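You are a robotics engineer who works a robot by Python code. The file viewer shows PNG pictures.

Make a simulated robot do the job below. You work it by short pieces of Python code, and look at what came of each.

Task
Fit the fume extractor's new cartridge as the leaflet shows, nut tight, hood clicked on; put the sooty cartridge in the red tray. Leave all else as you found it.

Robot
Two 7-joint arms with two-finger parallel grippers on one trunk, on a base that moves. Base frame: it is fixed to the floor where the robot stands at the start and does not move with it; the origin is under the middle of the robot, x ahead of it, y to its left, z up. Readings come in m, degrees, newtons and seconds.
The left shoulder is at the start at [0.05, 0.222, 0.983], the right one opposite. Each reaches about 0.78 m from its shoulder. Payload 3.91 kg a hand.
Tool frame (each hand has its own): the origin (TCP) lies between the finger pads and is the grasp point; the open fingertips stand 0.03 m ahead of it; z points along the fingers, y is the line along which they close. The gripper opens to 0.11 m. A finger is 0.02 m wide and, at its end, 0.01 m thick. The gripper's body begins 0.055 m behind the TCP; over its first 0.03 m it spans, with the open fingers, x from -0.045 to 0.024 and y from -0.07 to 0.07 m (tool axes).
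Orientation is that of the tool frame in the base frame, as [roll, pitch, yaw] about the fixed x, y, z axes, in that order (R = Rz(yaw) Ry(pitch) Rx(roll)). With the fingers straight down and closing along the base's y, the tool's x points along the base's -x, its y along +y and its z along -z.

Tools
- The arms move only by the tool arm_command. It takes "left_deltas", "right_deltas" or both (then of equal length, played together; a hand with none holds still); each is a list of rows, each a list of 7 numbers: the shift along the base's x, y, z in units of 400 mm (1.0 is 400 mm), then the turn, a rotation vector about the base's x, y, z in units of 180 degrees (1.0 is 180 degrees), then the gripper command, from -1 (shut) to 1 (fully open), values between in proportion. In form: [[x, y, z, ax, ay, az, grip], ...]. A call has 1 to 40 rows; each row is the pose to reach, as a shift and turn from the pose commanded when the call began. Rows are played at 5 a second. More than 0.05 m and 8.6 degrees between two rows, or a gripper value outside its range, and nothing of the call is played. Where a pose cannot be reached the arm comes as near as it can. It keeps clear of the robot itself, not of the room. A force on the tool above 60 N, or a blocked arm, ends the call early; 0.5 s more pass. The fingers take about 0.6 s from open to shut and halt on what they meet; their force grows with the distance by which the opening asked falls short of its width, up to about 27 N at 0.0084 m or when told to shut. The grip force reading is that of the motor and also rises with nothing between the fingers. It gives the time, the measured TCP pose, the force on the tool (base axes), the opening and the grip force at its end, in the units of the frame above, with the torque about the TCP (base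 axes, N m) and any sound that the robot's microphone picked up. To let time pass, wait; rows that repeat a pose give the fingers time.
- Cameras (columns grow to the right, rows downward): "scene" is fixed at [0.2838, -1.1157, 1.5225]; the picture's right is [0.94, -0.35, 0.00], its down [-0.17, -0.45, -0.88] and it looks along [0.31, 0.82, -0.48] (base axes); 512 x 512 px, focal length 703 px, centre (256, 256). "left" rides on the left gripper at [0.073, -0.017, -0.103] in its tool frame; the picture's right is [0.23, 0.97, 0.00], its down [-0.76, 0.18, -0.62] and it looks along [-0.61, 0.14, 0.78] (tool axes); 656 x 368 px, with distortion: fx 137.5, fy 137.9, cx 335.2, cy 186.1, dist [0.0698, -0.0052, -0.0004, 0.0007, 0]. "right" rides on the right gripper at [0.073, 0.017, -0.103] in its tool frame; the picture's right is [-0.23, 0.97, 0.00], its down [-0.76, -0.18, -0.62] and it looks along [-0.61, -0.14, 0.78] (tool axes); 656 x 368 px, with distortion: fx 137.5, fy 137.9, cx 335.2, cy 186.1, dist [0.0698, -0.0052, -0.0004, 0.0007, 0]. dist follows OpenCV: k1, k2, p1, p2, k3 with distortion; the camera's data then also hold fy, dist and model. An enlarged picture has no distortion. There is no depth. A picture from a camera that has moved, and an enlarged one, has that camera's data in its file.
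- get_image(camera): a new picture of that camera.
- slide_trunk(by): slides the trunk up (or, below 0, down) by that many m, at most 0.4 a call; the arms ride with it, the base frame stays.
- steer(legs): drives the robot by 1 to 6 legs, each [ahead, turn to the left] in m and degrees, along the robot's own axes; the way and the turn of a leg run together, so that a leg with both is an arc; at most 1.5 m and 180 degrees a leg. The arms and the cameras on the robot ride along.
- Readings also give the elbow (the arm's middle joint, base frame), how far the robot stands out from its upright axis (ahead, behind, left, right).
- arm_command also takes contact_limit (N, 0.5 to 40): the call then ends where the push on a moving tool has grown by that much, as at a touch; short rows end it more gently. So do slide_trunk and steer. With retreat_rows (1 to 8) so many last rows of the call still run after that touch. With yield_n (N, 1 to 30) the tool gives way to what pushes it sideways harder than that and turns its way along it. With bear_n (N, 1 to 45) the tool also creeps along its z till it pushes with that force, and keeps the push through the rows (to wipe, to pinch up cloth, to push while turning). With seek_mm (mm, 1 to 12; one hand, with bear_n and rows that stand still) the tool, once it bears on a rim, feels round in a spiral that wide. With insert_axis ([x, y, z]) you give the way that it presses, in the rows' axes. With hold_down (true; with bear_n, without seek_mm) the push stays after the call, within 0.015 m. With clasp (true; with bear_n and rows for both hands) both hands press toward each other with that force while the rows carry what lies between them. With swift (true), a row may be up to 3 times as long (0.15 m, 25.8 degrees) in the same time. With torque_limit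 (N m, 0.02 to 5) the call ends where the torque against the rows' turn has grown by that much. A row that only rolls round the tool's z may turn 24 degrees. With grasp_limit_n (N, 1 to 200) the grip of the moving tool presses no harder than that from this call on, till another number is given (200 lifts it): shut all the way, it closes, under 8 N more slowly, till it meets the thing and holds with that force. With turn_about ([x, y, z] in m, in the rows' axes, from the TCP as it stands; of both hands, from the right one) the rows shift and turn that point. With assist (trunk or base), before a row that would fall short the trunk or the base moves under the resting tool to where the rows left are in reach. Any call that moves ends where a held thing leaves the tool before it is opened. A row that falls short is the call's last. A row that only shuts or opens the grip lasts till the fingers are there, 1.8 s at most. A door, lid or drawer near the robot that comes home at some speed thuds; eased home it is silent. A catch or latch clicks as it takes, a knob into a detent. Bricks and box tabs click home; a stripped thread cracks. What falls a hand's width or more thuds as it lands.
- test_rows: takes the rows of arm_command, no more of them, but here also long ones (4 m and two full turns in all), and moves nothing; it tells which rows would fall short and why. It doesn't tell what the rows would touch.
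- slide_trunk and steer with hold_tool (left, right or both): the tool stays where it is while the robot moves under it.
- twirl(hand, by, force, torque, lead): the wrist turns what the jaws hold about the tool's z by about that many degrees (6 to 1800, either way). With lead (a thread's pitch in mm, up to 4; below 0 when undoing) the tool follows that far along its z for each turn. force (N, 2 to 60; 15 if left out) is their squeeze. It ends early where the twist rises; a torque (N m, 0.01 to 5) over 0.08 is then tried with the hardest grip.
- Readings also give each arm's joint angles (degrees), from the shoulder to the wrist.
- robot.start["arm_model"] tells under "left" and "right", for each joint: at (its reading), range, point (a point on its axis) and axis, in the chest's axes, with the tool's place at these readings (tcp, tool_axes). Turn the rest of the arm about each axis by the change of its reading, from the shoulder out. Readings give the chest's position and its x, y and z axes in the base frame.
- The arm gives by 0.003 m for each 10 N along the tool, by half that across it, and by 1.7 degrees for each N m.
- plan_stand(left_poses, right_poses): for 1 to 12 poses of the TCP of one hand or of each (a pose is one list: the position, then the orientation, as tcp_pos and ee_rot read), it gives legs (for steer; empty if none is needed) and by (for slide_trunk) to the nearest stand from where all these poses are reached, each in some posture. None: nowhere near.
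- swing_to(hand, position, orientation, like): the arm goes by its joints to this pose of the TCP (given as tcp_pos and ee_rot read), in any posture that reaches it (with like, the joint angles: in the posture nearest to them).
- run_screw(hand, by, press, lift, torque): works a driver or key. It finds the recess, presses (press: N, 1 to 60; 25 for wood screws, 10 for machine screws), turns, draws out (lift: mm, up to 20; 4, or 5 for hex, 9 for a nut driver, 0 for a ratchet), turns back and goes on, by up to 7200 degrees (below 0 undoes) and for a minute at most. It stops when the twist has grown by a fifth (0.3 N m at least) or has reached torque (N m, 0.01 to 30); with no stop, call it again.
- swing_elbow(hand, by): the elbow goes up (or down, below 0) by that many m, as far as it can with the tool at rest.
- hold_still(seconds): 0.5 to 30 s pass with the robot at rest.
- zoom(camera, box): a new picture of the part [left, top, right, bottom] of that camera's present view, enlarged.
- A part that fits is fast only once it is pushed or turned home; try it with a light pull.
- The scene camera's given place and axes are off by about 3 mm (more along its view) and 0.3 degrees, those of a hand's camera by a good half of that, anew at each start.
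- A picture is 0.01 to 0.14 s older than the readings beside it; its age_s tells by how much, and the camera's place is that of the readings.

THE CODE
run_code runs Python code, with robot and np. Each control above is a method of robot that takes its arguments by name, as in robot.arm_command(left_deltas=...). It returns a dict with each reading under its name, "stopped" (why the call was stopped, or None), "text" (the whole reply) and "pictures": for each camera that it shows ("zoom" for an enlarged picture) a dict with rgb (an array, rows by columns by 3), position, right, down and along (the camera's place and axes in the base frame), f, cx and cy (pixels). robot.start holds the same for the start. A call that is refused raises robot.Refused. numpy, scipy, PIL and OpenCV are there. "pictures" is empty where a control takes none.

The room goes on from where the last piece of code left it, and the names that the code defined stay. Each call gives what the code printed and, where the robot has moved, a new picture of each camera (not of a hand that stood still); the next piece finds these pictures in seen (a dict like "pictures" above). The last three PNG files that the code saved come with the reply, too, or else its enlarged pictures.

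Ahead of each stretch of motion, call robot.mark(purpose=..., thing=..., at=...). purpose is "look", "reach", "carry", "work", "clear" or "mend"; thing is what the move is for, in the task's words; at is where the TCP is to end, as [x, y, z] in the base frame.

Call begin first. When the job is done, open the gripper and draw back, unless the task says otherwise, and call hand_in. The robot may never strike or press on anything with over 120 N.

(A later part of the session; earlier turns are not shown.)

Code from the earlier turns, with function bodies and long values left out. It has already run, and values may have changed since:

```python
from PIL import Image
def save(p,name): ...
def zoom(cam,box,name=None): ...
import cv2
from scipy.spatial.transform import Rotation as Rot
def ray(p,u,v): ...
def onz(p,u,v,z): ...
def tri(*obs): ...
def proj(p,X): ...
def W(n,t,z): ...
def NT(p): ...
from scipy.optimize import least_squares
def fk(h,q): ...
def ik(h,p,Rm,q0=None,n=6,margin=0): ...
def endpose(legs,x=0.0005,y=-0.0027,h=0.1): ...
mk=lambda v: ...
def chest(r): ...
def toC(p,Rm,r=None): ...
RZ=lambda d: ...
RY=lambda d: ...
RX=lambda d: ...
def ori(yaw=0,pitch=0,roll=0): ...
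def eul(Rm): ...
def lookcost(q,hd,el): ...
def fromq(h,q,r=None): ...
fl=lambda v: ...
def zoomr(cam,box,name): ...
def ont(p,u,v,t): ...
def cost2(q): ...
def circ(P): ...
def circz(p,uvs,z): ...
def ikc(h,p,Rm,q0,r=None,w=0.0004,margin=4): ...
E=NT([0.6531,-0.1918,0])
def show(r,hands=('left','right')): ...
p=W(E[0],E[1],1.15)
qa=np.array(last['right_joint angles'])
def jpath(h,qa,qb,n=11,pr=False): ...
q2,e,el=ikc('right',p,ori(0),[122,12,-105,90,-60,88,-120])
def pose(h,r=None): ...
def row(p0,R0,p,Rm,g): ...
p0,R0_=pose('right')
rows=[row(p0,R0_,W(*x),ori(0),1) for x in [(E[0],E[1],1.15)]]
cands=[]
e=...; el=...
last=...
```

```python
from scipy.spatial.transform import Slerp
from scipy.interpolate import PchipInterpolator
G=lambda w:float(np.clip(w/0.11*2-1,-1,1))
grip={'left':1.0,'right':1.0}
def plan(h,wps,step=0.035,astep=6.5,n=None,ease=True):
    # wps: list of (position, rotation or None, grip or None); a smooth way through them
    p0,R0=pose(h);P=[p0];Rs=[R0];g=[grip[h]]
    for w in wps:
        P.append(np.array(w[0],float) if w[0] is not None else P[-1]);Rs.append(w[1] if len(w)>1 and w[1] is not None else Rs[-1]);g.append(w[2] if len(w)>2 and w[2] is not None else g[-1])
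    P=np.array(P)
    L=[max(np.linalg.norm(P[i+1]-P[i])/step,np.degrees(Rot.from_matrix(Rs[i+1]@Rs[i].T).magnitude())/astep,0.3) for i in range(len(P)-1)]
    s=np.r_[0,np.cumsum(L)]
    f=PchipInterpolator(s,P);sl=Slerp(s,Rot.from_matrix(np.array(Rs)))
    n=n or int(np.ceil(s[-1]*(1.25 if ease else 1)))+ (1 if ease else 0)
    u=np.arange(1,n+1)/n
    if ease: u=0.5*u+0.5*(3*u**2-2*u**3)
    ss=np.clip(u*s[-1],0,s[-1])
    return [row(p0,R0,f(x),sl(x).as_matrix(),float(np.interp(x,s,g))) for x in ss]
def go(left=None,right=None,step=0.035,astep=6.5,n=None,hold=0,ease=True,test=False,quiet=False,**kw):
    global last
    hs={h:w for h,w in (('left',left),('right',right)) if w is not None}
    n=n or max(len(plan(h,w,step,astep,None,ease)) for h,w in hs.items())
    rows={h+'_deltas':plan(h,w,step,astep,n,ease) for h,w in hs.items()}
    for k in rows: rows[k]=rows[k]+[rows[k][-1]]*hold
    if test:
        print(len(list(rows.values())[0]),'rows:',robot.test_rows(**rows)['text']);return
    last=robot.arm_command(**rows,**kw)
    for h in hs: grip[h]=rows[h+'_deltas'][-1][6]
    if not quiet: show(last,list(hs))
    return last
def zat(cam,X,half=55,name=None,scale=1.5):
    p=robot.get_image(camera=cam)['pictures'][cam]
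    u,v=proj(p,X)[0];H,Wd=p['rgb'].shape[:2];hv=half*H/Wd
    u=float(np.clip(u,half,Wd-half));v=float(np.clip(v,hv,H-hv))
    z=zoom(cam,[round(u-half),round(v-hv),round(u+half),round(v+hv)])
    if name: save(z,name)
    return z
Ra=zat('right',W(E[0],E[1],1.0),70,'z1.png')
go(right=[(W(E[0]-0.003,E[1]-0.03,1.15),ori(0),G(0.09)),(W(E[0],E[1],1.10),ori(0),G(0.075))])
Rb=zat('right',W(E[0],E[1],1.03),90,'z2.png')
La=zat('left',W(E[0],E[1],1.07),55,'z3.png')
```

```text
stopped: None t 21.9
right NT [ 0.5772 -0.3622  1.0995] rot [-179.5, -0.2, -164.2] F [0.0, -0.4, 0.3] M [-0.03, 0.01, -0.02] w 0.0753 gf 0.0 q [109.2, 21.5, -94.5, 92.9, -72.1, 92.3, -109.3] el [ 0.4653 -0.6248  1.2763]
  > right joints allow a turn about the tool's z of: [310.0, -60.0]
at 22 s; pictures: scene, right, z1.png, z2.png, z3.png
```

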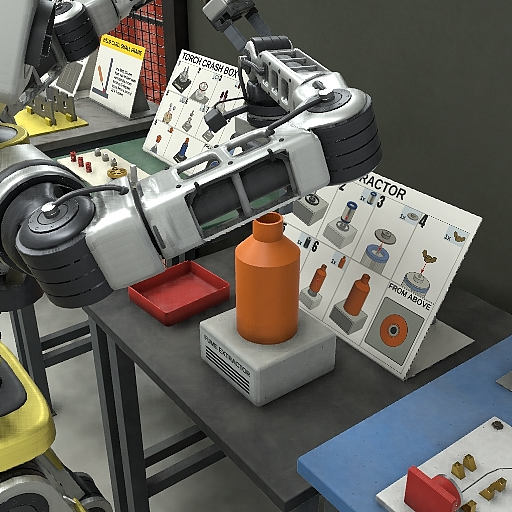

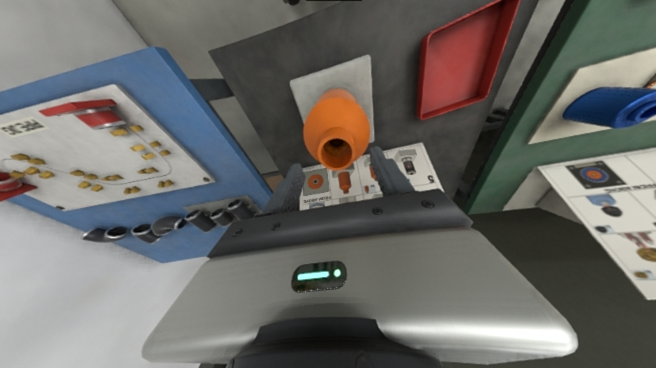

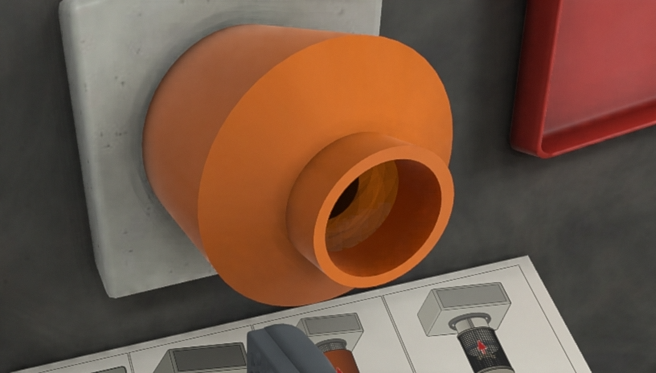

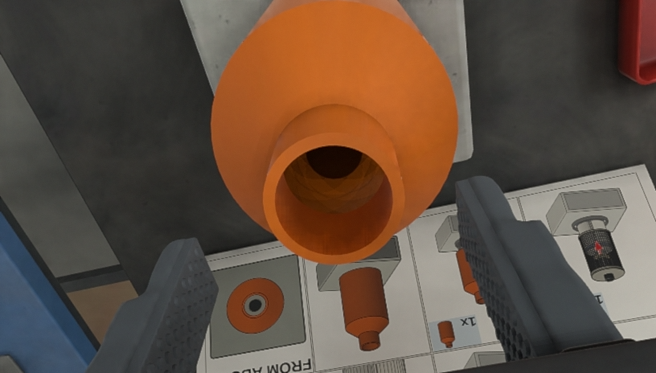

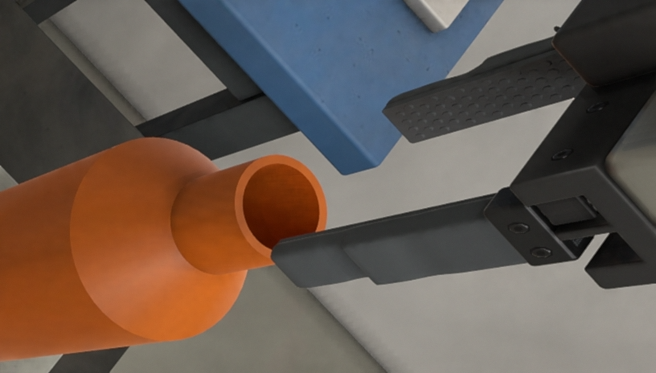

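```python
def fitc(views,x0,fixz=None,fixr=None):
    def unpack(x): return x[0],x[1],(fixz if fixz is not None else x[2]),(fixr if fixr is not None else x[3])
    def f(x):
        n,t,z,r=unpack(x)
        return np.array([np.linalg.norm(NT(onz(p,u,v,z))[:2]-[n,t])-r for p,uvs in views for u,v in uvs])
    o=least_squares(f,x0,x_scale=0.01)
    return np.array(unpack(o.x)),round(float(np.sqrt(np.mean(o.fun**2))),5)
def overlay(p,circles,name,pts=(),scale=2):
    im=cv2.resize(np.ascontiguousarray(p['rgb']).astype(np.uint8),None,fx=scale,fy=scale,interpolation=cv2.INTER_CUBIC)
    for n,t,z,r in circles:
        for a in np.linspace(0,2*np.pi,48,endpoint=False):
            u,v=proj(p,W(n+r*np.cos(a),t+r*np.sin(a),z))[0];cv2.circle(im,(int((u+.5)*scale),int((v+.5)*scale)),1,(0,255,0),-1)
    for X in pts:
        u,v=proj(p,X)[0];cv2.drawMarker(im,(int((u+.5)*scale),int((v+.5)*scale)),(255,0,255),cv2.MARKER_CROSS,14,1)
    Image.fromarray(im).save(name)
def edgefit(p,c,w=6,n=72,sign=0,arc=None):
    # refine edge points near the projected circle c=(n,t,z,r)
    from scipy.ndimage import map_coordinates,gaussian_filter
    im=gaussian_filter(p['rgb'].astype(float),(0.8,0.8,0));out=[]
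    for a in (np.linspace(0,2*np.pi,n,endpoint=False) if arc is None else np.radians(np.linspace(arc[0],arc[1],n))):
        d=np.array([np.cos(a),np.sin(a)])
        u0=proj(p,W(*(c[:2]+c[3]*d),c[2]))[0];u1=proj(p,W(*(c[:2]+c[3]*1.05*d),c[2]))[0];e=(u1-u0)/np.linalg.norm(u1-u0)
        s=np.arange(-w,w+.01,0.25);U=u0+s[:,None]*e
        if U.min()<2 or U[:,0].max()>im.shape[1]-3 or U[:,1].max()>im.shape[0]-3: continue
        v=np.stack([map_coordinates(im[...,k],[U[:,1],U[:,0]],order=1) for k in range(3)],1)
        g=np.linalg.norm(np.gradient(v,axis=0),axis=1);i=g.argmax()
        if 0<i<len(s)-1: out.append(tuple(U[i]))
    return out
va=[(407,145),(454,190),(360,288),(313,236),(345,170),(430,250)]
vb=[(335,132),(405,196),(333,264),(263,198),(283,152),(385,243)]
vl=[(277,154),(327,208),(234,197),(312,174),(250,243)]
c,e=fitc([(Ra,va),(Rb,vb)],[0.577,-0.361,1.047,0.023]);print(c,e)
c2,e=fitc([(Ra,edgefit(Ra,c,4)),(Rb,edgefit(Rb,c,4))],c);print(c2,e)
print(fitc([(Ra,va),(Rb,vb),(La,vl)],c))
for z in (1.045,1.048): print(z,circz(Ra,va,z),circz(Rb,vb,z),circz(La,vl,z))
overlay(Rb,[c2,(c2[0],c2[1],1.012,c2[3]),(c2[0],c2[1],0.985,0.052)],'z1.png')
overlay(Ra,[c2,(c2[0],c2[1],1.012,c2[3]),(c2[0],c2[1],0.985,0.052),(c2[0],c2[1],0.84,0.052)],'z2.png')
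```

```text
[ 0.5814 -0.3602  1.0395  0.0244] 0.00045
[ 0.5814 -0.3602  1.0398  0.0243] 0.0005
(array([ 0.5787, -0.3616,  1.0458,  0.0237]), 0.00118)
1.045 (array([ 0.58  , -0.3627]), 0.0241) (array([ 0.5784, -0.3596]), 0.0234) (array([ 0.5767, -0.3623]), 0.0239)
1.048 (array([ 0.5789, -0.3641]), 0.0238) (array([ 0.577 , -0.3593]), 0.023) (array([ 0.5788, -0.359 ]), 0.0237)
at 22 s; pictures: z1.png, z2.png
```

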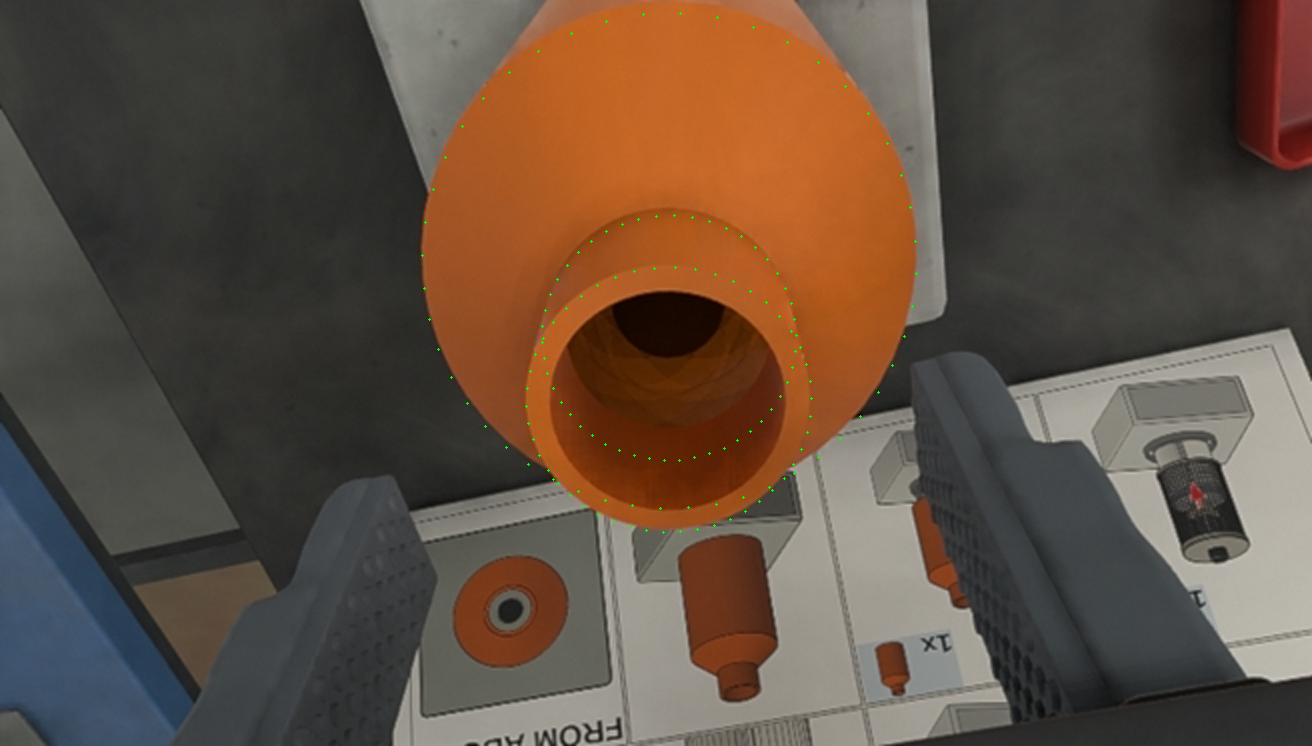

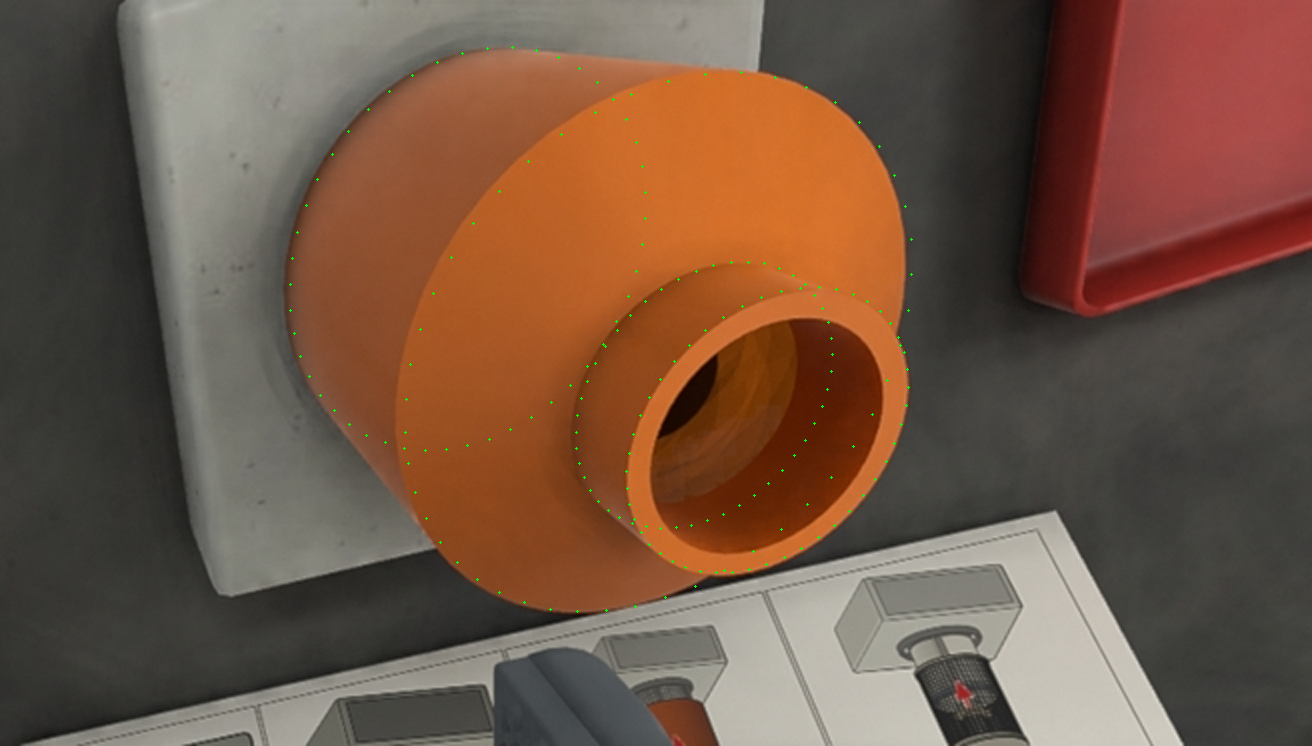

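```python
E=np.array([0.579,-0.361,0])
robot.mark(purpose='reach',thing='hood',at=fl(W(E[0],E[1],1.046)))
go(right=[(W(E[0],E[1],1.046),ori(0),G(0.068))],step=0.02)
go(right=[(None,None,-1)],n=1,hold=2)
Rc=zat('right',W(E[0],E[1],1.03),90,'z1.png')
La=zat('left',W(E[0],E[1],1.03),55,'z2.png')
```

```text
stopped: None t 23.5
right NT [ 0.5791 -0.3607  1.0449] rot [179.6, 0.0, -164.2] F [0.3, -0.5, 0.7] M [0.02, 0.0, 0.03] w 0.0684 gf 0.1 q [103.7, 22.4, -97.2, 95.8, -77.5, 86.3, -108.0] el [ 0.4706 -0.628   1.2466]
  > right joints allow a turn about the tool's z of: [310.0, -60.0]
stopped: None t 24.5
right NT [ 0.5794 -0.3613  1.045 ] rot [179.7, 0.0, -164.1] F [-0.3, 0.6, -0.1] M [-0.02, 0.01, 0.02] w 0.0479 gf 27.0 q [104.4, 22.3, -98.3, 95.8, -76.9, 85.6, -108.3] el [ 0.4717 -0.6294  1.2545]
  > right joints allow a turn about the tool's z of: [310.0, -60.0]
at 25 s; pictures: scene, right, z1.png, z2.png
```

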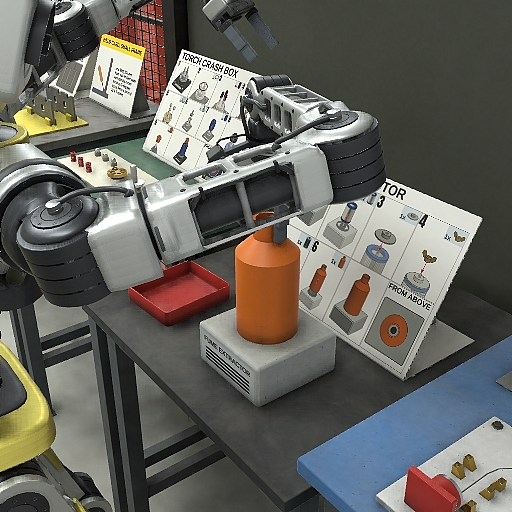

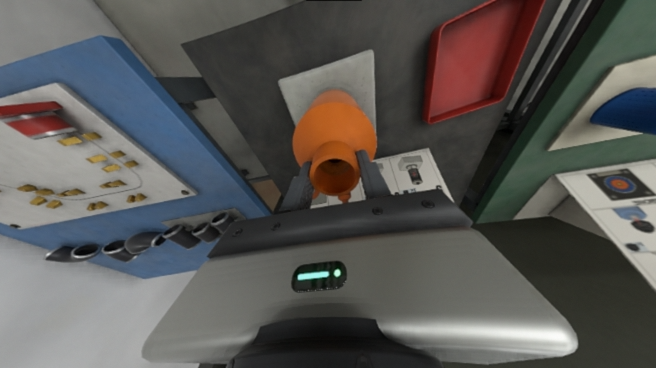

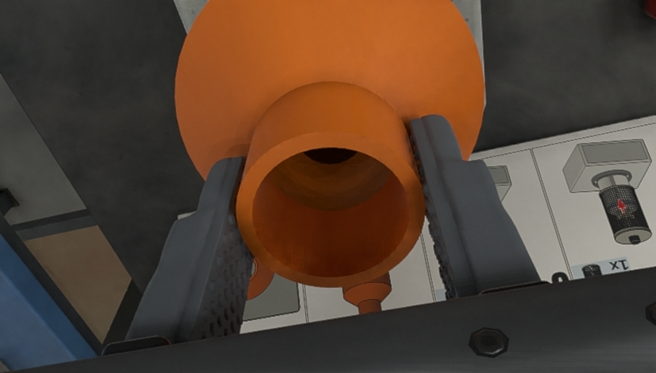

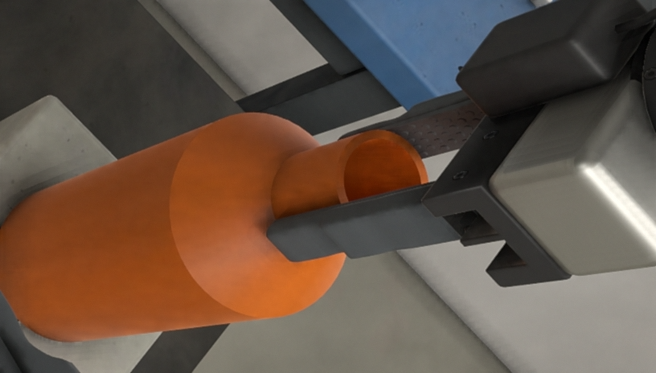

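```python
HOOD_SEAT=NT(last['right_tcp_pos']);HOOD_R=pose('right')[1]
Hs0=zoom('scene',[190,290,340,440])
robot.mark(purpose='work',thing='hood',at=fl(W(HOOD_SEAT[0],HOOD_SEAT[1],1.065)))
go(right=[(W(HOOD_SEAT[0],HOOD_SEAT[1],1.065),None,-1)],n=6,ease=False,contact_limit=35)
Hs1=zoom('scene',[190,290,340,440],'z1.png')
```

```text
stopped: None t 26.3
right NT [ 0.5813 -0.3608  1.0646] rot [179.7, 0.1, -164.1] F [0.6, -0.6, -3.0] M [0.0, -0.01, -0.01] w 0.0475 gf 26.7 q [106.0, 22.2, -96.9, 94.9, -75.3, 87.7, -108.8] el [ 0.47   -0.632   1.2622]
  > right joints allow a turn about the tool's z of: [310.0, -60.0]
  > heard: pop
at 26 s; pictures: scene, right, z1.png
```

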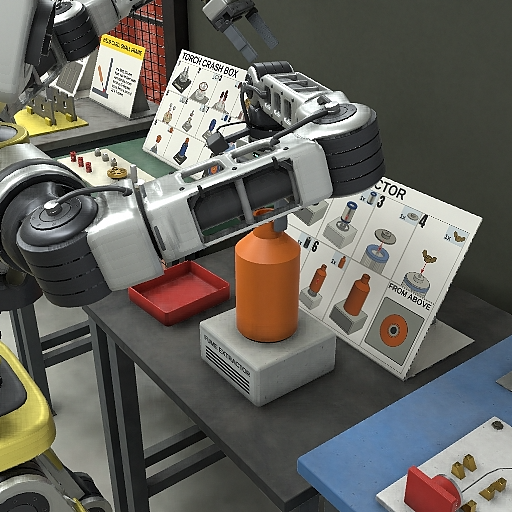

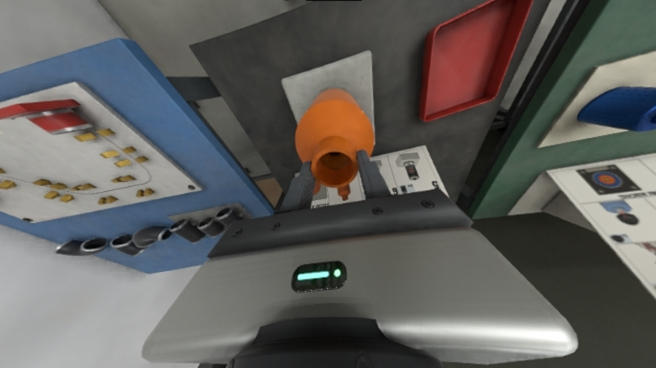

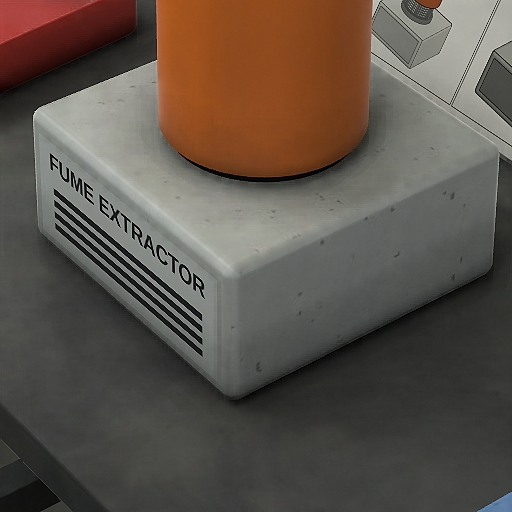

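```python
Rd=zat('right',W(E[0],E[1],1.04),90,'z1.png')
La=zat('left',W(E[0],E[1],1.03),55,'z2.png')
for p_,z0 in ((Rc,1.044),(Rd,1.05)):
    pts=edgefit(p_,np.array([0.579,-0.361,z0,0.0238]),8)
    print(fitc([(p_,pts)],[0.579,-0.361,z0,0.0238],fixr=0.0238))
print(robot.hold_still(seconds=0.5)['right_ft_force'] if False else '')
```

```text
(array([ 0.5801, -0.361 ,  1.0435,  0.0238]), 0.00058)
(array([ 0.5786, -0.3615,  1.0498,  0.0238]), 0.00053)
at 26 s; pictures: z1.png, z2.png
```

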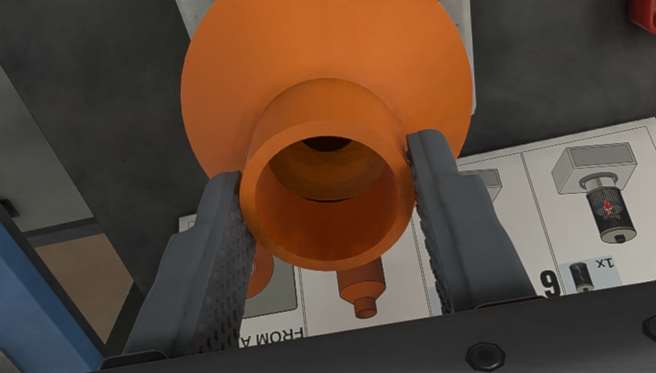

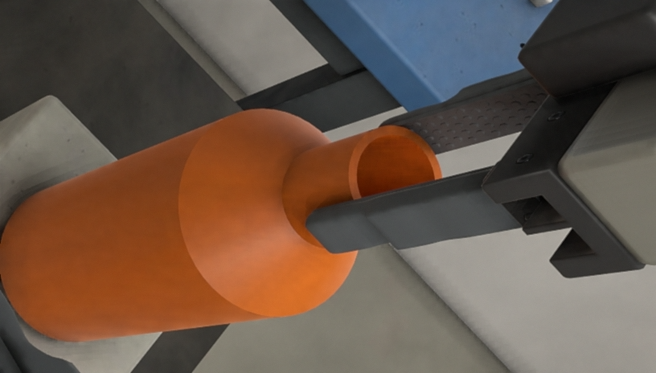

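```python
robot.mark(purpose='carry',thing='hood',at=fl(W(0.645,-0.535,0.985)))
wp=[(W(0.580,-0.361,1.25),ori(0),-1)]
go(right=wp,step=0.025,test=True)
go(right=wp,step=0.025)
a=zoom('scene',[190,170,350,330],'z1.png')
La=zat('left',W(E[0],E[1],1.0),70,'z2.png')
```

```text
11 rows: every row is in reach
stopped: None t 29.0
right NT [ 0.5784 -0.3598  1.2525] rot [179.7, 0.0, -164.5] F [-1.2, 0.3, -2.1] M [0.0, 0.0, -0.01] w 0.0475 gf 27.3 q [125.6, 15.5, -92.0, 73.6, -58.3, 106.0, -117.7] el [ 0.4353 -0.5931  1.3505]
  > right joints allow a turn about the tool's z of: [320.0, -50.0]
at 29 s; pictures: scene, right, z1.png, z2.png
```

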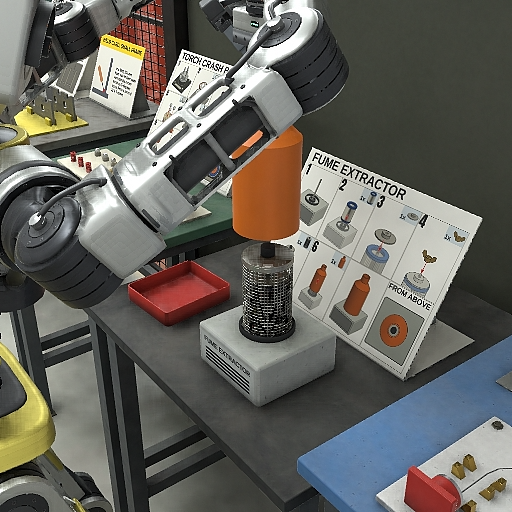

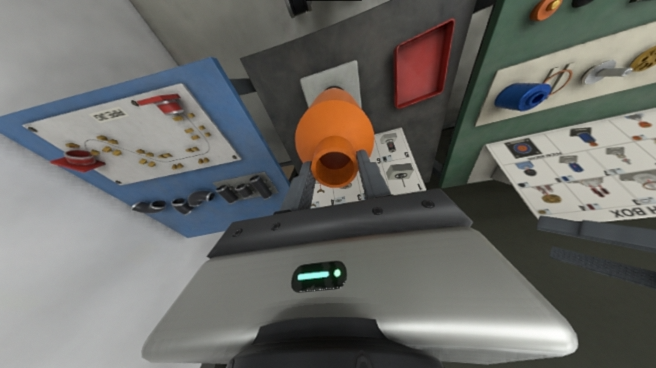

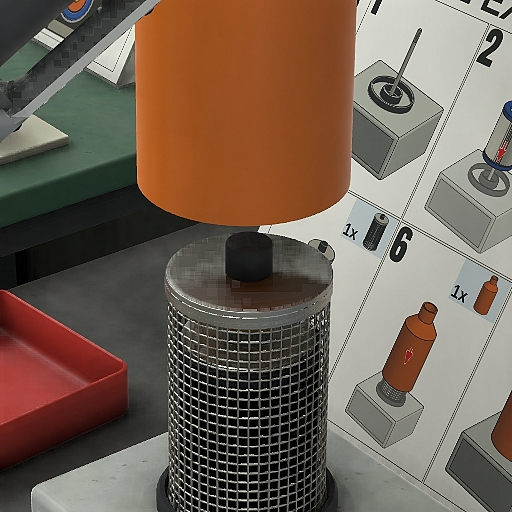

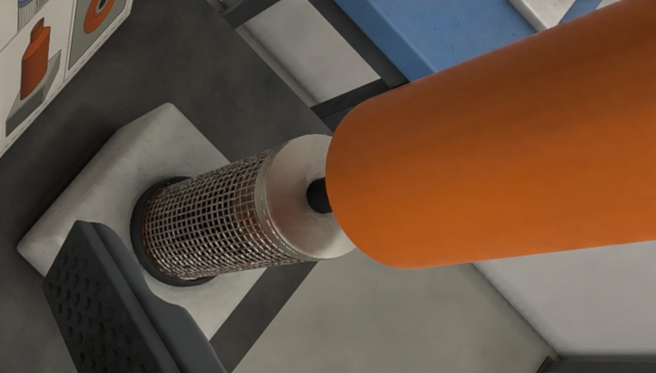

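```python
HP=np.array([0.645,-0.535])
wp=[(W(0.62,-0.47,1.245),None,-1),(W(0.643,-0.53,1.18),None,-1),(W(*HP,1.09),None,-1),(W(*HP,0.998),ori(0),-1)]
go(right=wp,step=0.03,test=True)
go(right=wp,step=0.03)
go(right=[(W(*HP,0.975),ori(0),-1)],n=6,ease=False,contact_limit=4)
a=zoom('scene',[250,250,450,450],'z1.png')
```

```text
18 rows: every row is in reach
stopped: None t 33.0
right NT [ 0.6465 -0.5356  0.9972] rot [-179.9, -0.2, -164.6] F [-0.7, 0.6, -3.1] M [0.02, -0.03, 0.0] w 0.0475 gf 27.0 q [103.4, 41.7, -109.0, 88.1, -79.4, 80.7, -136.0] el [ 0.426  -0.7182  1.2287]
  > right joints allow a turn about the tool's z of: [310.0, -30.0]
stopped: stopped in row 6 (right hand): the force on the tool changed by as much as was asked; the commanded pose now lies on the row's line, as far along as the tool got t 34.8
right NT [ 0.6456 -0.5354  0.98  ] rot [-179.7, 0.1, -164.1] F [-0.4, 0.0, -2.3] M [-0.01, 0.01, 0.01] w 0.0475 gf 27.2 q [101.7, 41.6, -109.5, 88.7, -81.2, 78.8, -135.6] el [ 0.4282 -0.7167  1.2242]
  > right joints allow a turn about the tool's z of: [310.0, -30.0]
  > stopped in row 6 (right hand): the force on the tool changed by as much as was asked; the commanded pose now lies on the row's line, as far along as the tool got
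at 35 s; pictures: scene, right, z1.png
```

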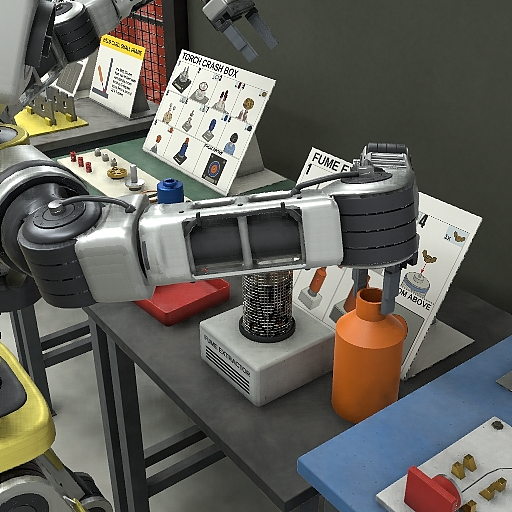

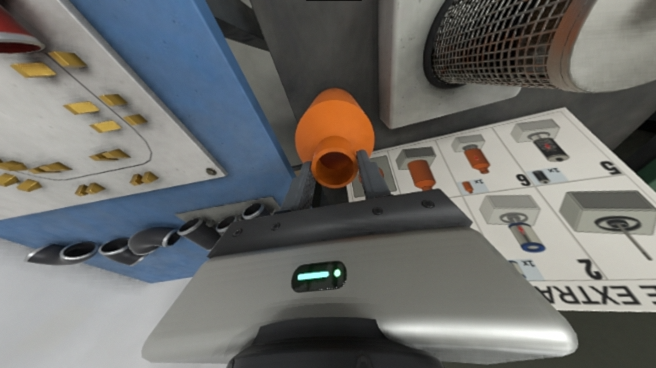

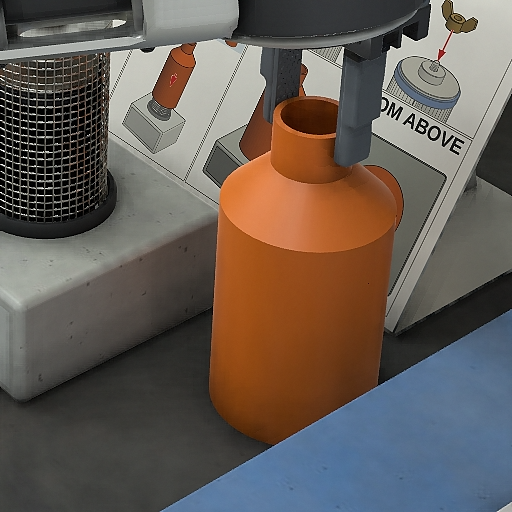

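```python
HOOD_PARK=NT(last['right_tcp_pos'])
Lm=zat('left',W(E[0],E[1],0.97),55,'z2.png')
robot.mark(purpose='clear',thing='hood',at=fl(W(*HP,1.04)))
go(right=[(W(HOOD_PARK[0],HOOD_PARK[1],HOOD_PARK[2]-0.001),None,G(0.07))],n=1,hold=2,quiet=True)
robot.mark(purpose='reach',thing='mesh sleeve',at=fl(W(E[0],E[1],1.012)))
go(right=[(W(0.643,-0.53,1.03),ori(0),G(0.07)),(W(0.615,-0.45,1.065),None,G(0.06)),(W(E[0],E[1],1.055),ori(0),G(0.05))])
Rm1=zat('right',W(E[0],E[1],0.99),90,'z1.png')
```

```text
stopped: None t 38.2
right NT [ 0.5773 -0.3592  1.0543] rot [-179.9, -0.2, -164.4] F [0.3, -0.5, 0.6] M [-0.01, 0.04, -0.01] w 0.0503 gf 0.0 q [109.4, 21.2, -102.8, 95.4, -72.3, 83.3, -109.0] el [ 0.4673 -0.6218  1.2738]
  > right joints allow a turn about the tool's z of: [310.0, -60.0]
at 38 s; pictures: scene, right, z2.png, z1.png
```

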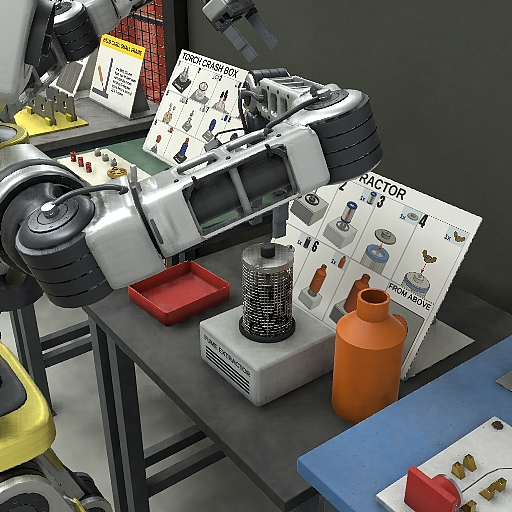

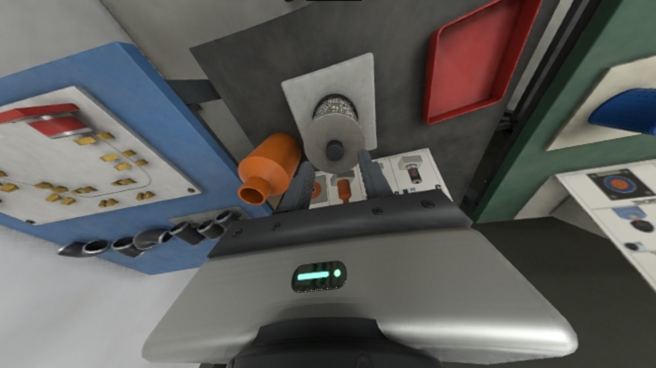

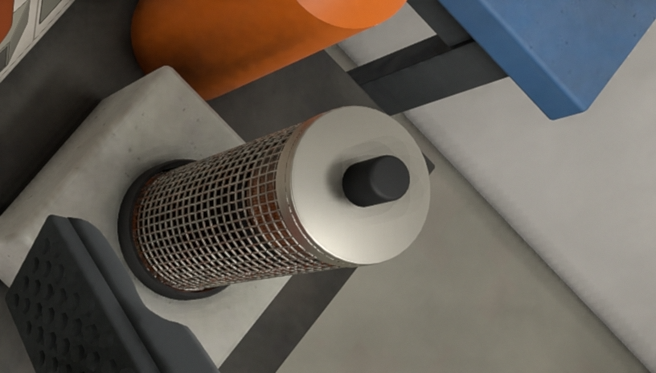

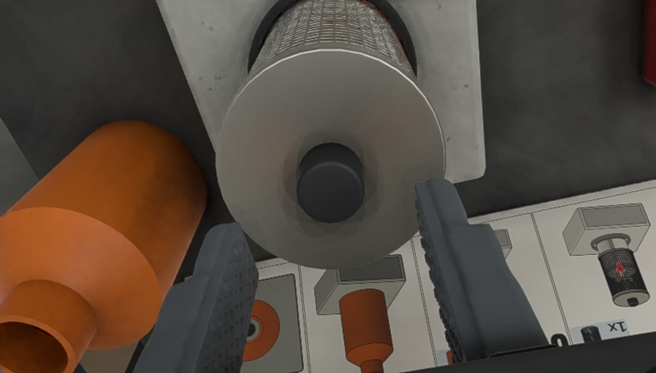

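```python
lidR=[(330,51),(217,155),(445,155),(330,267),(250,78),(412,80),(250,236),(405,245)]
lidL=[(356,106),(291,180),(431,185),(365,265),(313,122),(412,131),(310,240),(415,238)]
c,e=fitc([(Rm1,lidR),(Lm,lidL)],[0.579,-0.361,0.98,0.042]);print(c,e)
knR=[(330,160),(297,190),(364,190),(330,222)];knL=[(389,156),(409,177),(390,200),(370,178)]
c2,e=fitc([(Rm1,knR),(Lm,knL)],[0.579,-0.361,1.0,0.012]);print(c2,e)
for z in (0.978,0.982): print(z,circz(Rm1,lidR,z))
Sm=zoom('scene',[222,225,312,315],'z1.png')
overlay(Sm,[c,c2],'z1.png')
```

```text
[ 0.5784 -0.3599  0.9825  0.0414] 0.00124
[ 0.5781 -0.3598  0.9983  0.0112] 0.00035
0.978 (array([ 0.5805, -0.3606]), 0.0415)
0.982 (array([ 0.5788, -0.3602]), 0.0406)
at 38 s; pictures: z1.png
```

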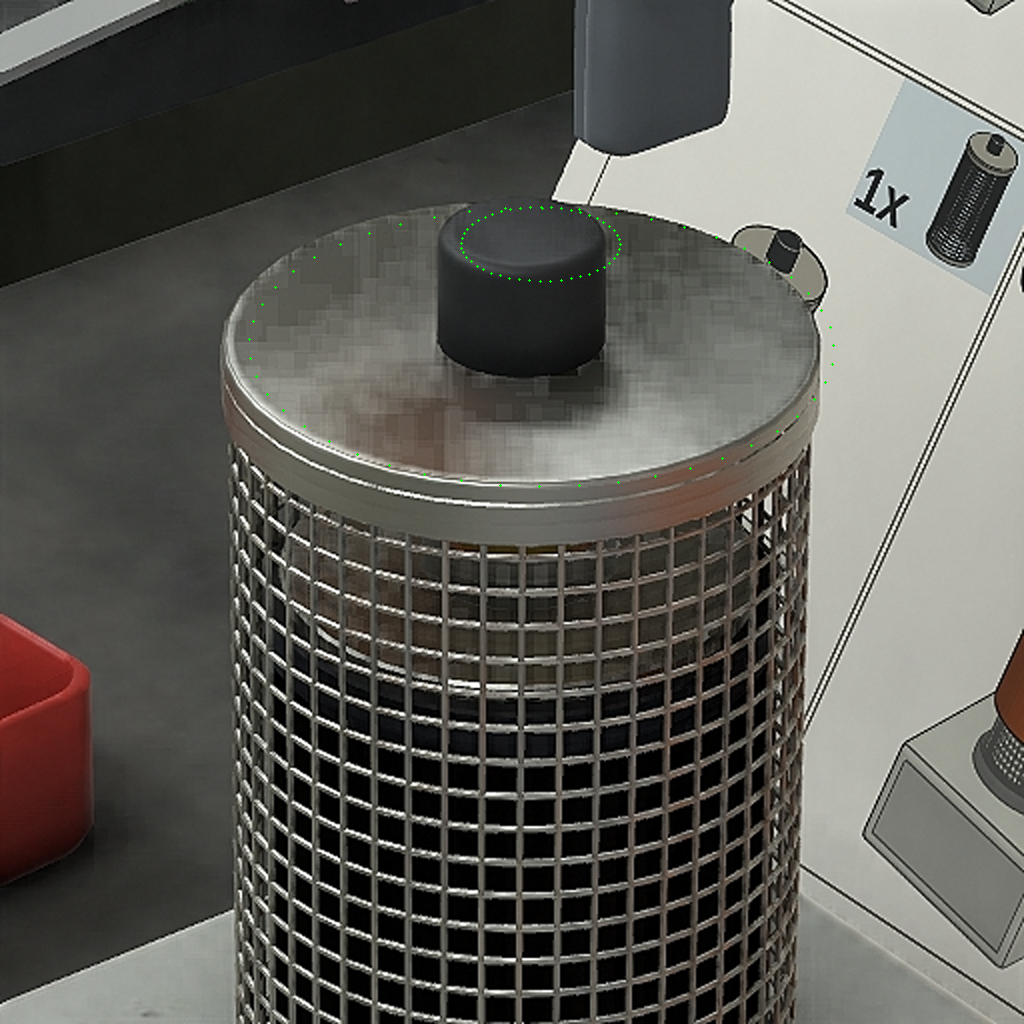

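```python
E=np.array([0.5790,-0.3606,0])
go(right=[(W(E[0],E[1],1.0155),ori(0),G(0.04))],step=0.02)
go(right=[(None,None,-1)],n=1,hold=1)
MESH_SEAT=NT(last['right_tcp_pos'])
Rm2=zat('right',W(E[0],E[1],0.99),90,'z1.png')
robot.mark(purpose='carry',thing='mesh sleeve',at=fl(W(0.485,-0.535,0.94)))
go(right=[(W(E[0],E[1],1.035),ori(0),-1)],n=5,ease=False,contact_limit=20)
Rm3=zat('right',W(E[0],E[1],1.0),90,'z2.png')
Sm=zoom('scene',[212,240,322,350],'z3.png')
```

```text
stopped: None t 39.4
right NT [ 0.5793 -0.3607  1.0166] rot [179.8, 0.0, -164.3] F [0.0, 0.3, -0.2] M [0.01, 0.0, 0.0] w 0.0407 gf 0.1 q [105.5, 21.5, -105.0, 96.5, -76.5, 79.3, -108.2] el [ 0.4717 -0.6283  1.2573]
  > right joints allow a turn about the tool's z of: [300.0, -60.0]
stopped: None t 40.1
right NT [ 0.5792 -0.3606  1.0166] rot [179.8, 0.0, -164.3] F [0.3, 0.0, 0.8] M [-0.02, 0.01, 0.02] w 0.0226 gf 27.4 q [105.5, 21.5, -105.0, 96.6, -76.5, 79.3, -108.2] el [ 0.4717 -0.6283  1.2573]
  > right joints allow a turn about the tool's z of: [300.0, -60.0]
stopped: None t 41.5
right NT [ 0.5796 -0.362   1.0337] rot [179.8, 0.0, -164.3] F [-0.2, 1.0, -1.9] M [0.02, 0.01, 0.03] w 0.0226 gf 27.0 q [107.1, 21.7, -103.5, 96.2, -74.8, 81.4, -108.6] el [ 0.4715 -0.6244  1.2616]
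  > right joints allow a turn about the tool's z of: [300.0, -60.0]
at 42 s; pictures: scene, right, z1.png, z2.png, z3.png
```

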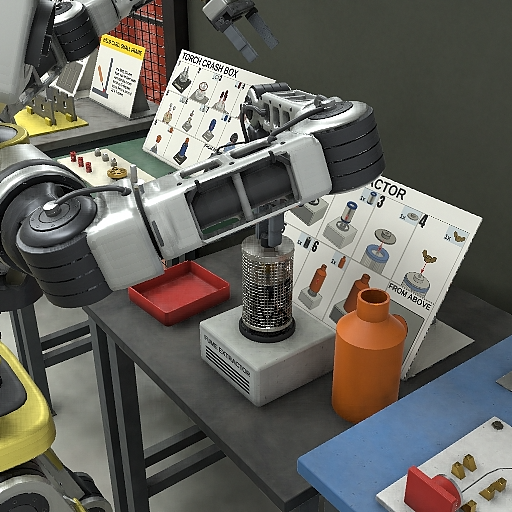

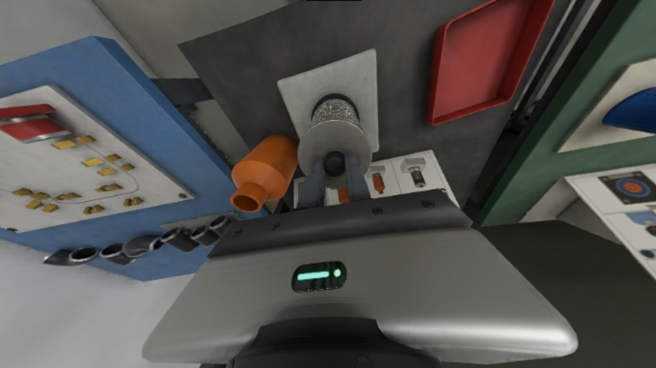

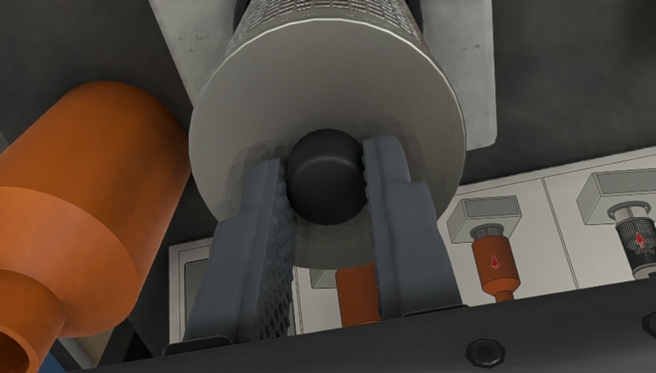

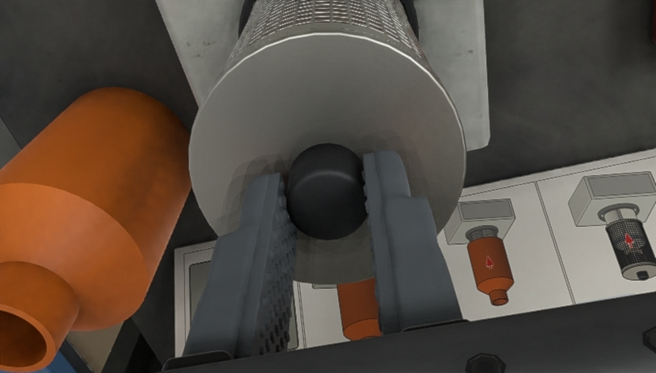

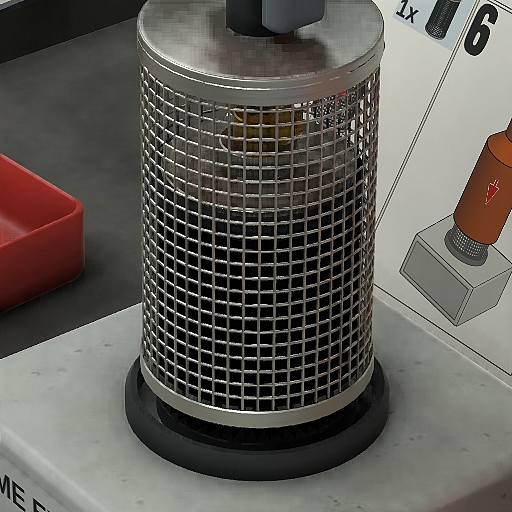

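```python
MP=np.array([0.49,-0.535])
wp=[(W(E[0],E[1],1.12),ori(0),-1),(W(E[0],E[1],1.175),None,-1),(W(0.565,-0.395,1.195),None,-1),(W(0.505,-0.50,1.15),None,-1),(W(*MP,1.05),None,-1),(W(*MP,0.955),ori(0),-1)]
go(right=wp,step=0.027,test=True)
go(right=wp,step=0.027)
go(right=[(W(*MP,0.93),ori(0),-1)],n=7,ease=False,contact_limit=3.5)
Ln=zat('left',W(E[0],E[1],0.96),55,'z1.png')
Rn0=zat('right',W(E[0],E[1],0.94),70,'z2.png')
```

```text
25 rows: every row is in reach
stopped: None t 46.9
right NT [ 0.4894 -0.5347  0.9561] rot [-179.6, 0.2, -164.3] F [-0.6, 0.1, -1.0] M [0.02, 0.0, -0.04] w 0.0226 gf 27.1 q [101.5, 60.3, -110.7, 127.7, -92.3, 78.5, -113.4] el [ 0.3589 -0.7819  1.2054]
  > right joints allow a turn about the tool's z of: [280.0, -50.0]
stopped: stopped in row 7 (right hand): the force on the tool changed by as much as was asked; the commanded pose now lies on the row's line, as far along as the tool got t 48.9
right NT [ 0.4913 -0.5339  0.9354] rot [179.7, 0.1, -164.4] F [-0.1, 0.3, 1.4] M [0.07, -0.07, 0.0] w 0.0226 gf 26.5 q [98.5, 60.0, -112.1, 126.7, -95.4, 75.3, -113.6] el [ 0.3607 -0.7808  1.2012]
  > right joints allow a turn about the tool's z of: [280.0, -60.0]
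  > stopped in row 7 (right hand): the force on the tool changed by as much as was asked; the commanded pose now lies on the row's line, as far along as the tool got
at 49 s; pictures: scene, right, z1.png, z2.png
```

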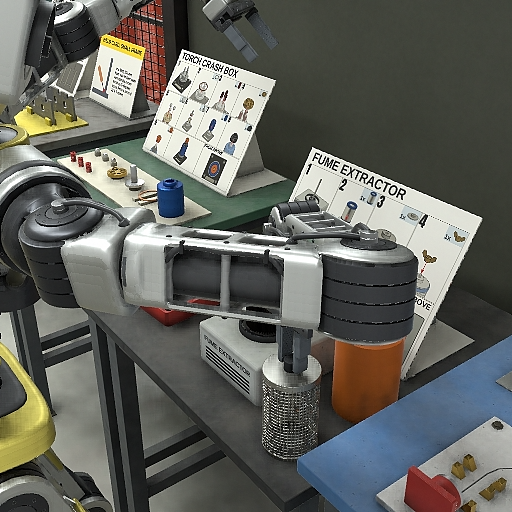

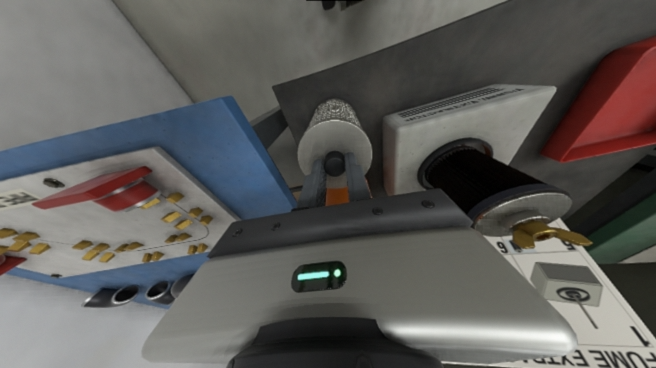

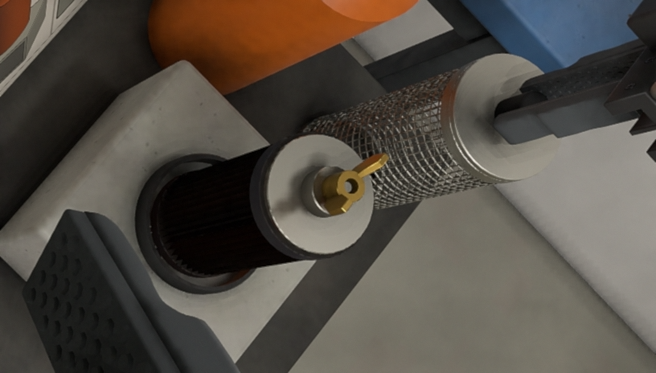

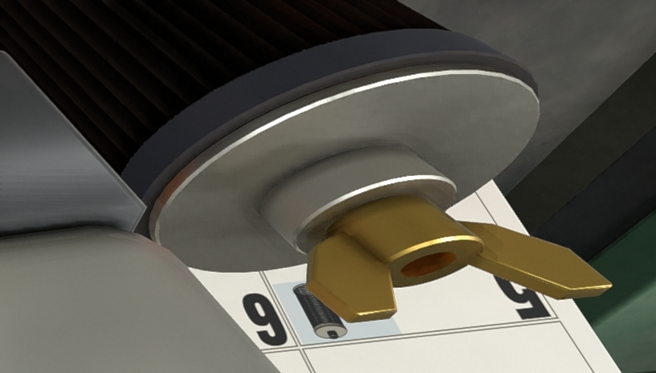

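```python
MESH_PARK=NT(last['right_tcp_pos'])
for nm,o in dict(hole=((Ln,351,186),(Rn0,428,265)),wA=((Ln,384,157),(Rn0,358,318)),wB=((Ln,336,210),(Rn0,592,291))).items():
    x,e=tri(*o);print(nm,NT(x),e)
wR=[(152,225),(220,160),(330,100),(440,70),(530,85),(540,110),(490,180),(240,272),(180,260)]
wL=[(318,135),(268,190),(374,200),(325,257),(284,152),(360,157),(288,238)]
print('washer',fitc([(Rn0,wR),(Ln,wL)],[0.579,-0.361,0.95,0.035]))
bR=[(297,230),(340,195),(400,177),(450,183),(457,195)]
print('boss top',fitc([(Rn0,bR),(Ln,[(313,190),(322,171),(322,210)])],[0.579,-0.361,0.96,0.014]))
Ln2=zat('left',W(E[0],E[1],0.97),28,'z1.png')
Image.fromarray(Ln2['rgb']).resize((1312,746),Image.LANCZOS).save('z1.png')
```

```text
hole [ 0.5768 -0.3646  0.9615] [0.0008, 0.0008]
wA [ 0.5772 -0.384   0.9699] [0.0007, 0.0007]
wB [ 0.5792 -0.3425  0.9686] [0.0015, 0.0015]
washer (array([ 0.5765, -0.3642,  0.9417,  0.0339]), 0.00125)
boss top (array([ 0.5766, -0.3643,  0.9498,  0.0131]), 0.00067)
at 49 s; pictures: z1.png
```

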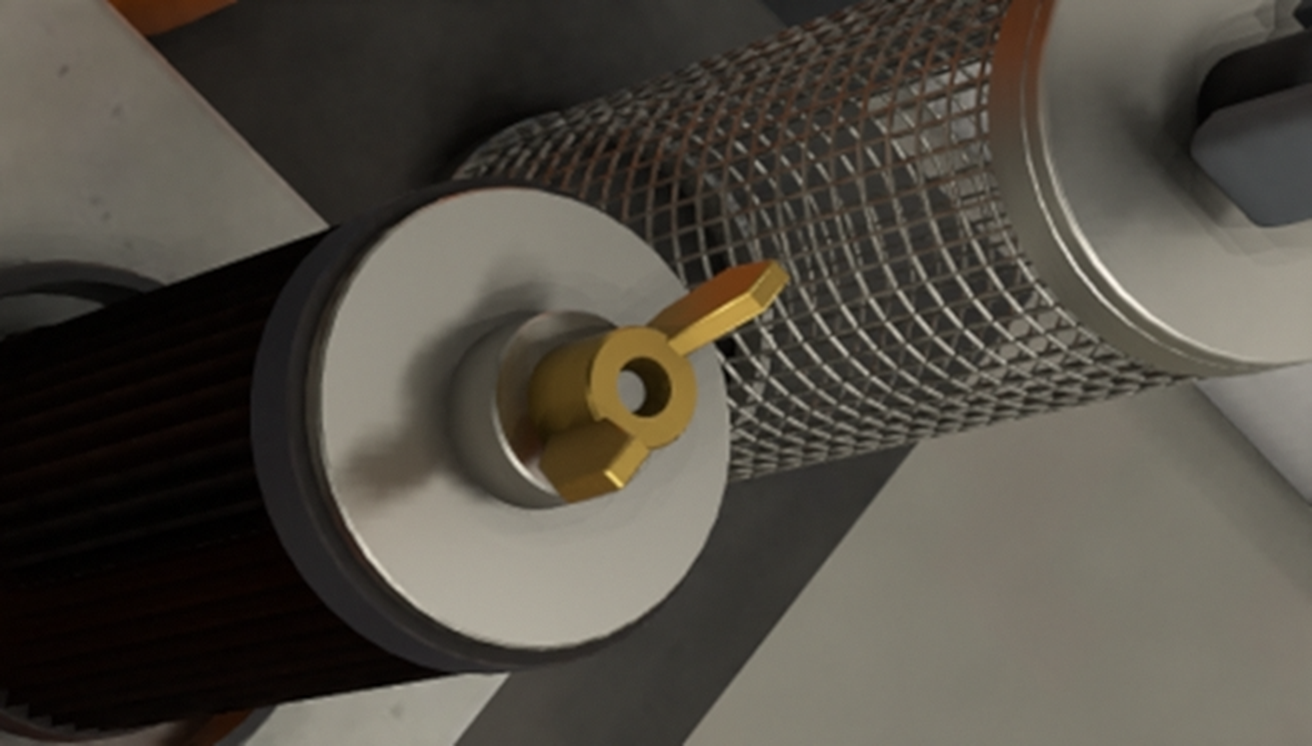

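```python
robot.mark(purpose='clear',thing='mesh sleeve',at=fl(W(*MP,0.99)))
go(right=[(None,None,G(0.045))],n=1,hold=1,quiet=True)
robot.mark(purpose='reach',thing='wing nut',at=fl(W(E[0],E[1],0.984)))
wp=[(W(0.495,-0.53,0.985),ori(-5),G(0.045)),(W(0.53,-0.46,1.035),ori(-42),None),(W(0.578,-0.362,1.025),ori(-93),G(0.04))]
go(right=wp,astep=7,test=True)
go(right=wp,astep=7)
Rn1=zat('right',W(E[0],E[1],0.965),55,'z1.png')
Ln3=zat('left',W(E[0],E[1],0.975),55,'z2.png')
Sn1=zoom('scene',[224,225,310,311],'z3.png')
```

```text
19 rows: every row is in reach
stopped: None t 54.1
right NT [ 0.5778 -0.3622  1.0252] rot [179.7, 0.0, 102.7] F [0.7, -0.3, -0.4] M [-0.01, 0.0, 0.0] w 0.0407 gf 0.1 q [107.0, 21.6, -105.2, 97.1, -75.5, 79.6, -15.1] el [ 0.4694 -0.6254  1.2619]
  > right joints allow a turn about the tool's z of: [210.0, -150.0]
at 54 s; pictures: scene, right, z1.png, z2.png, z3.png
```

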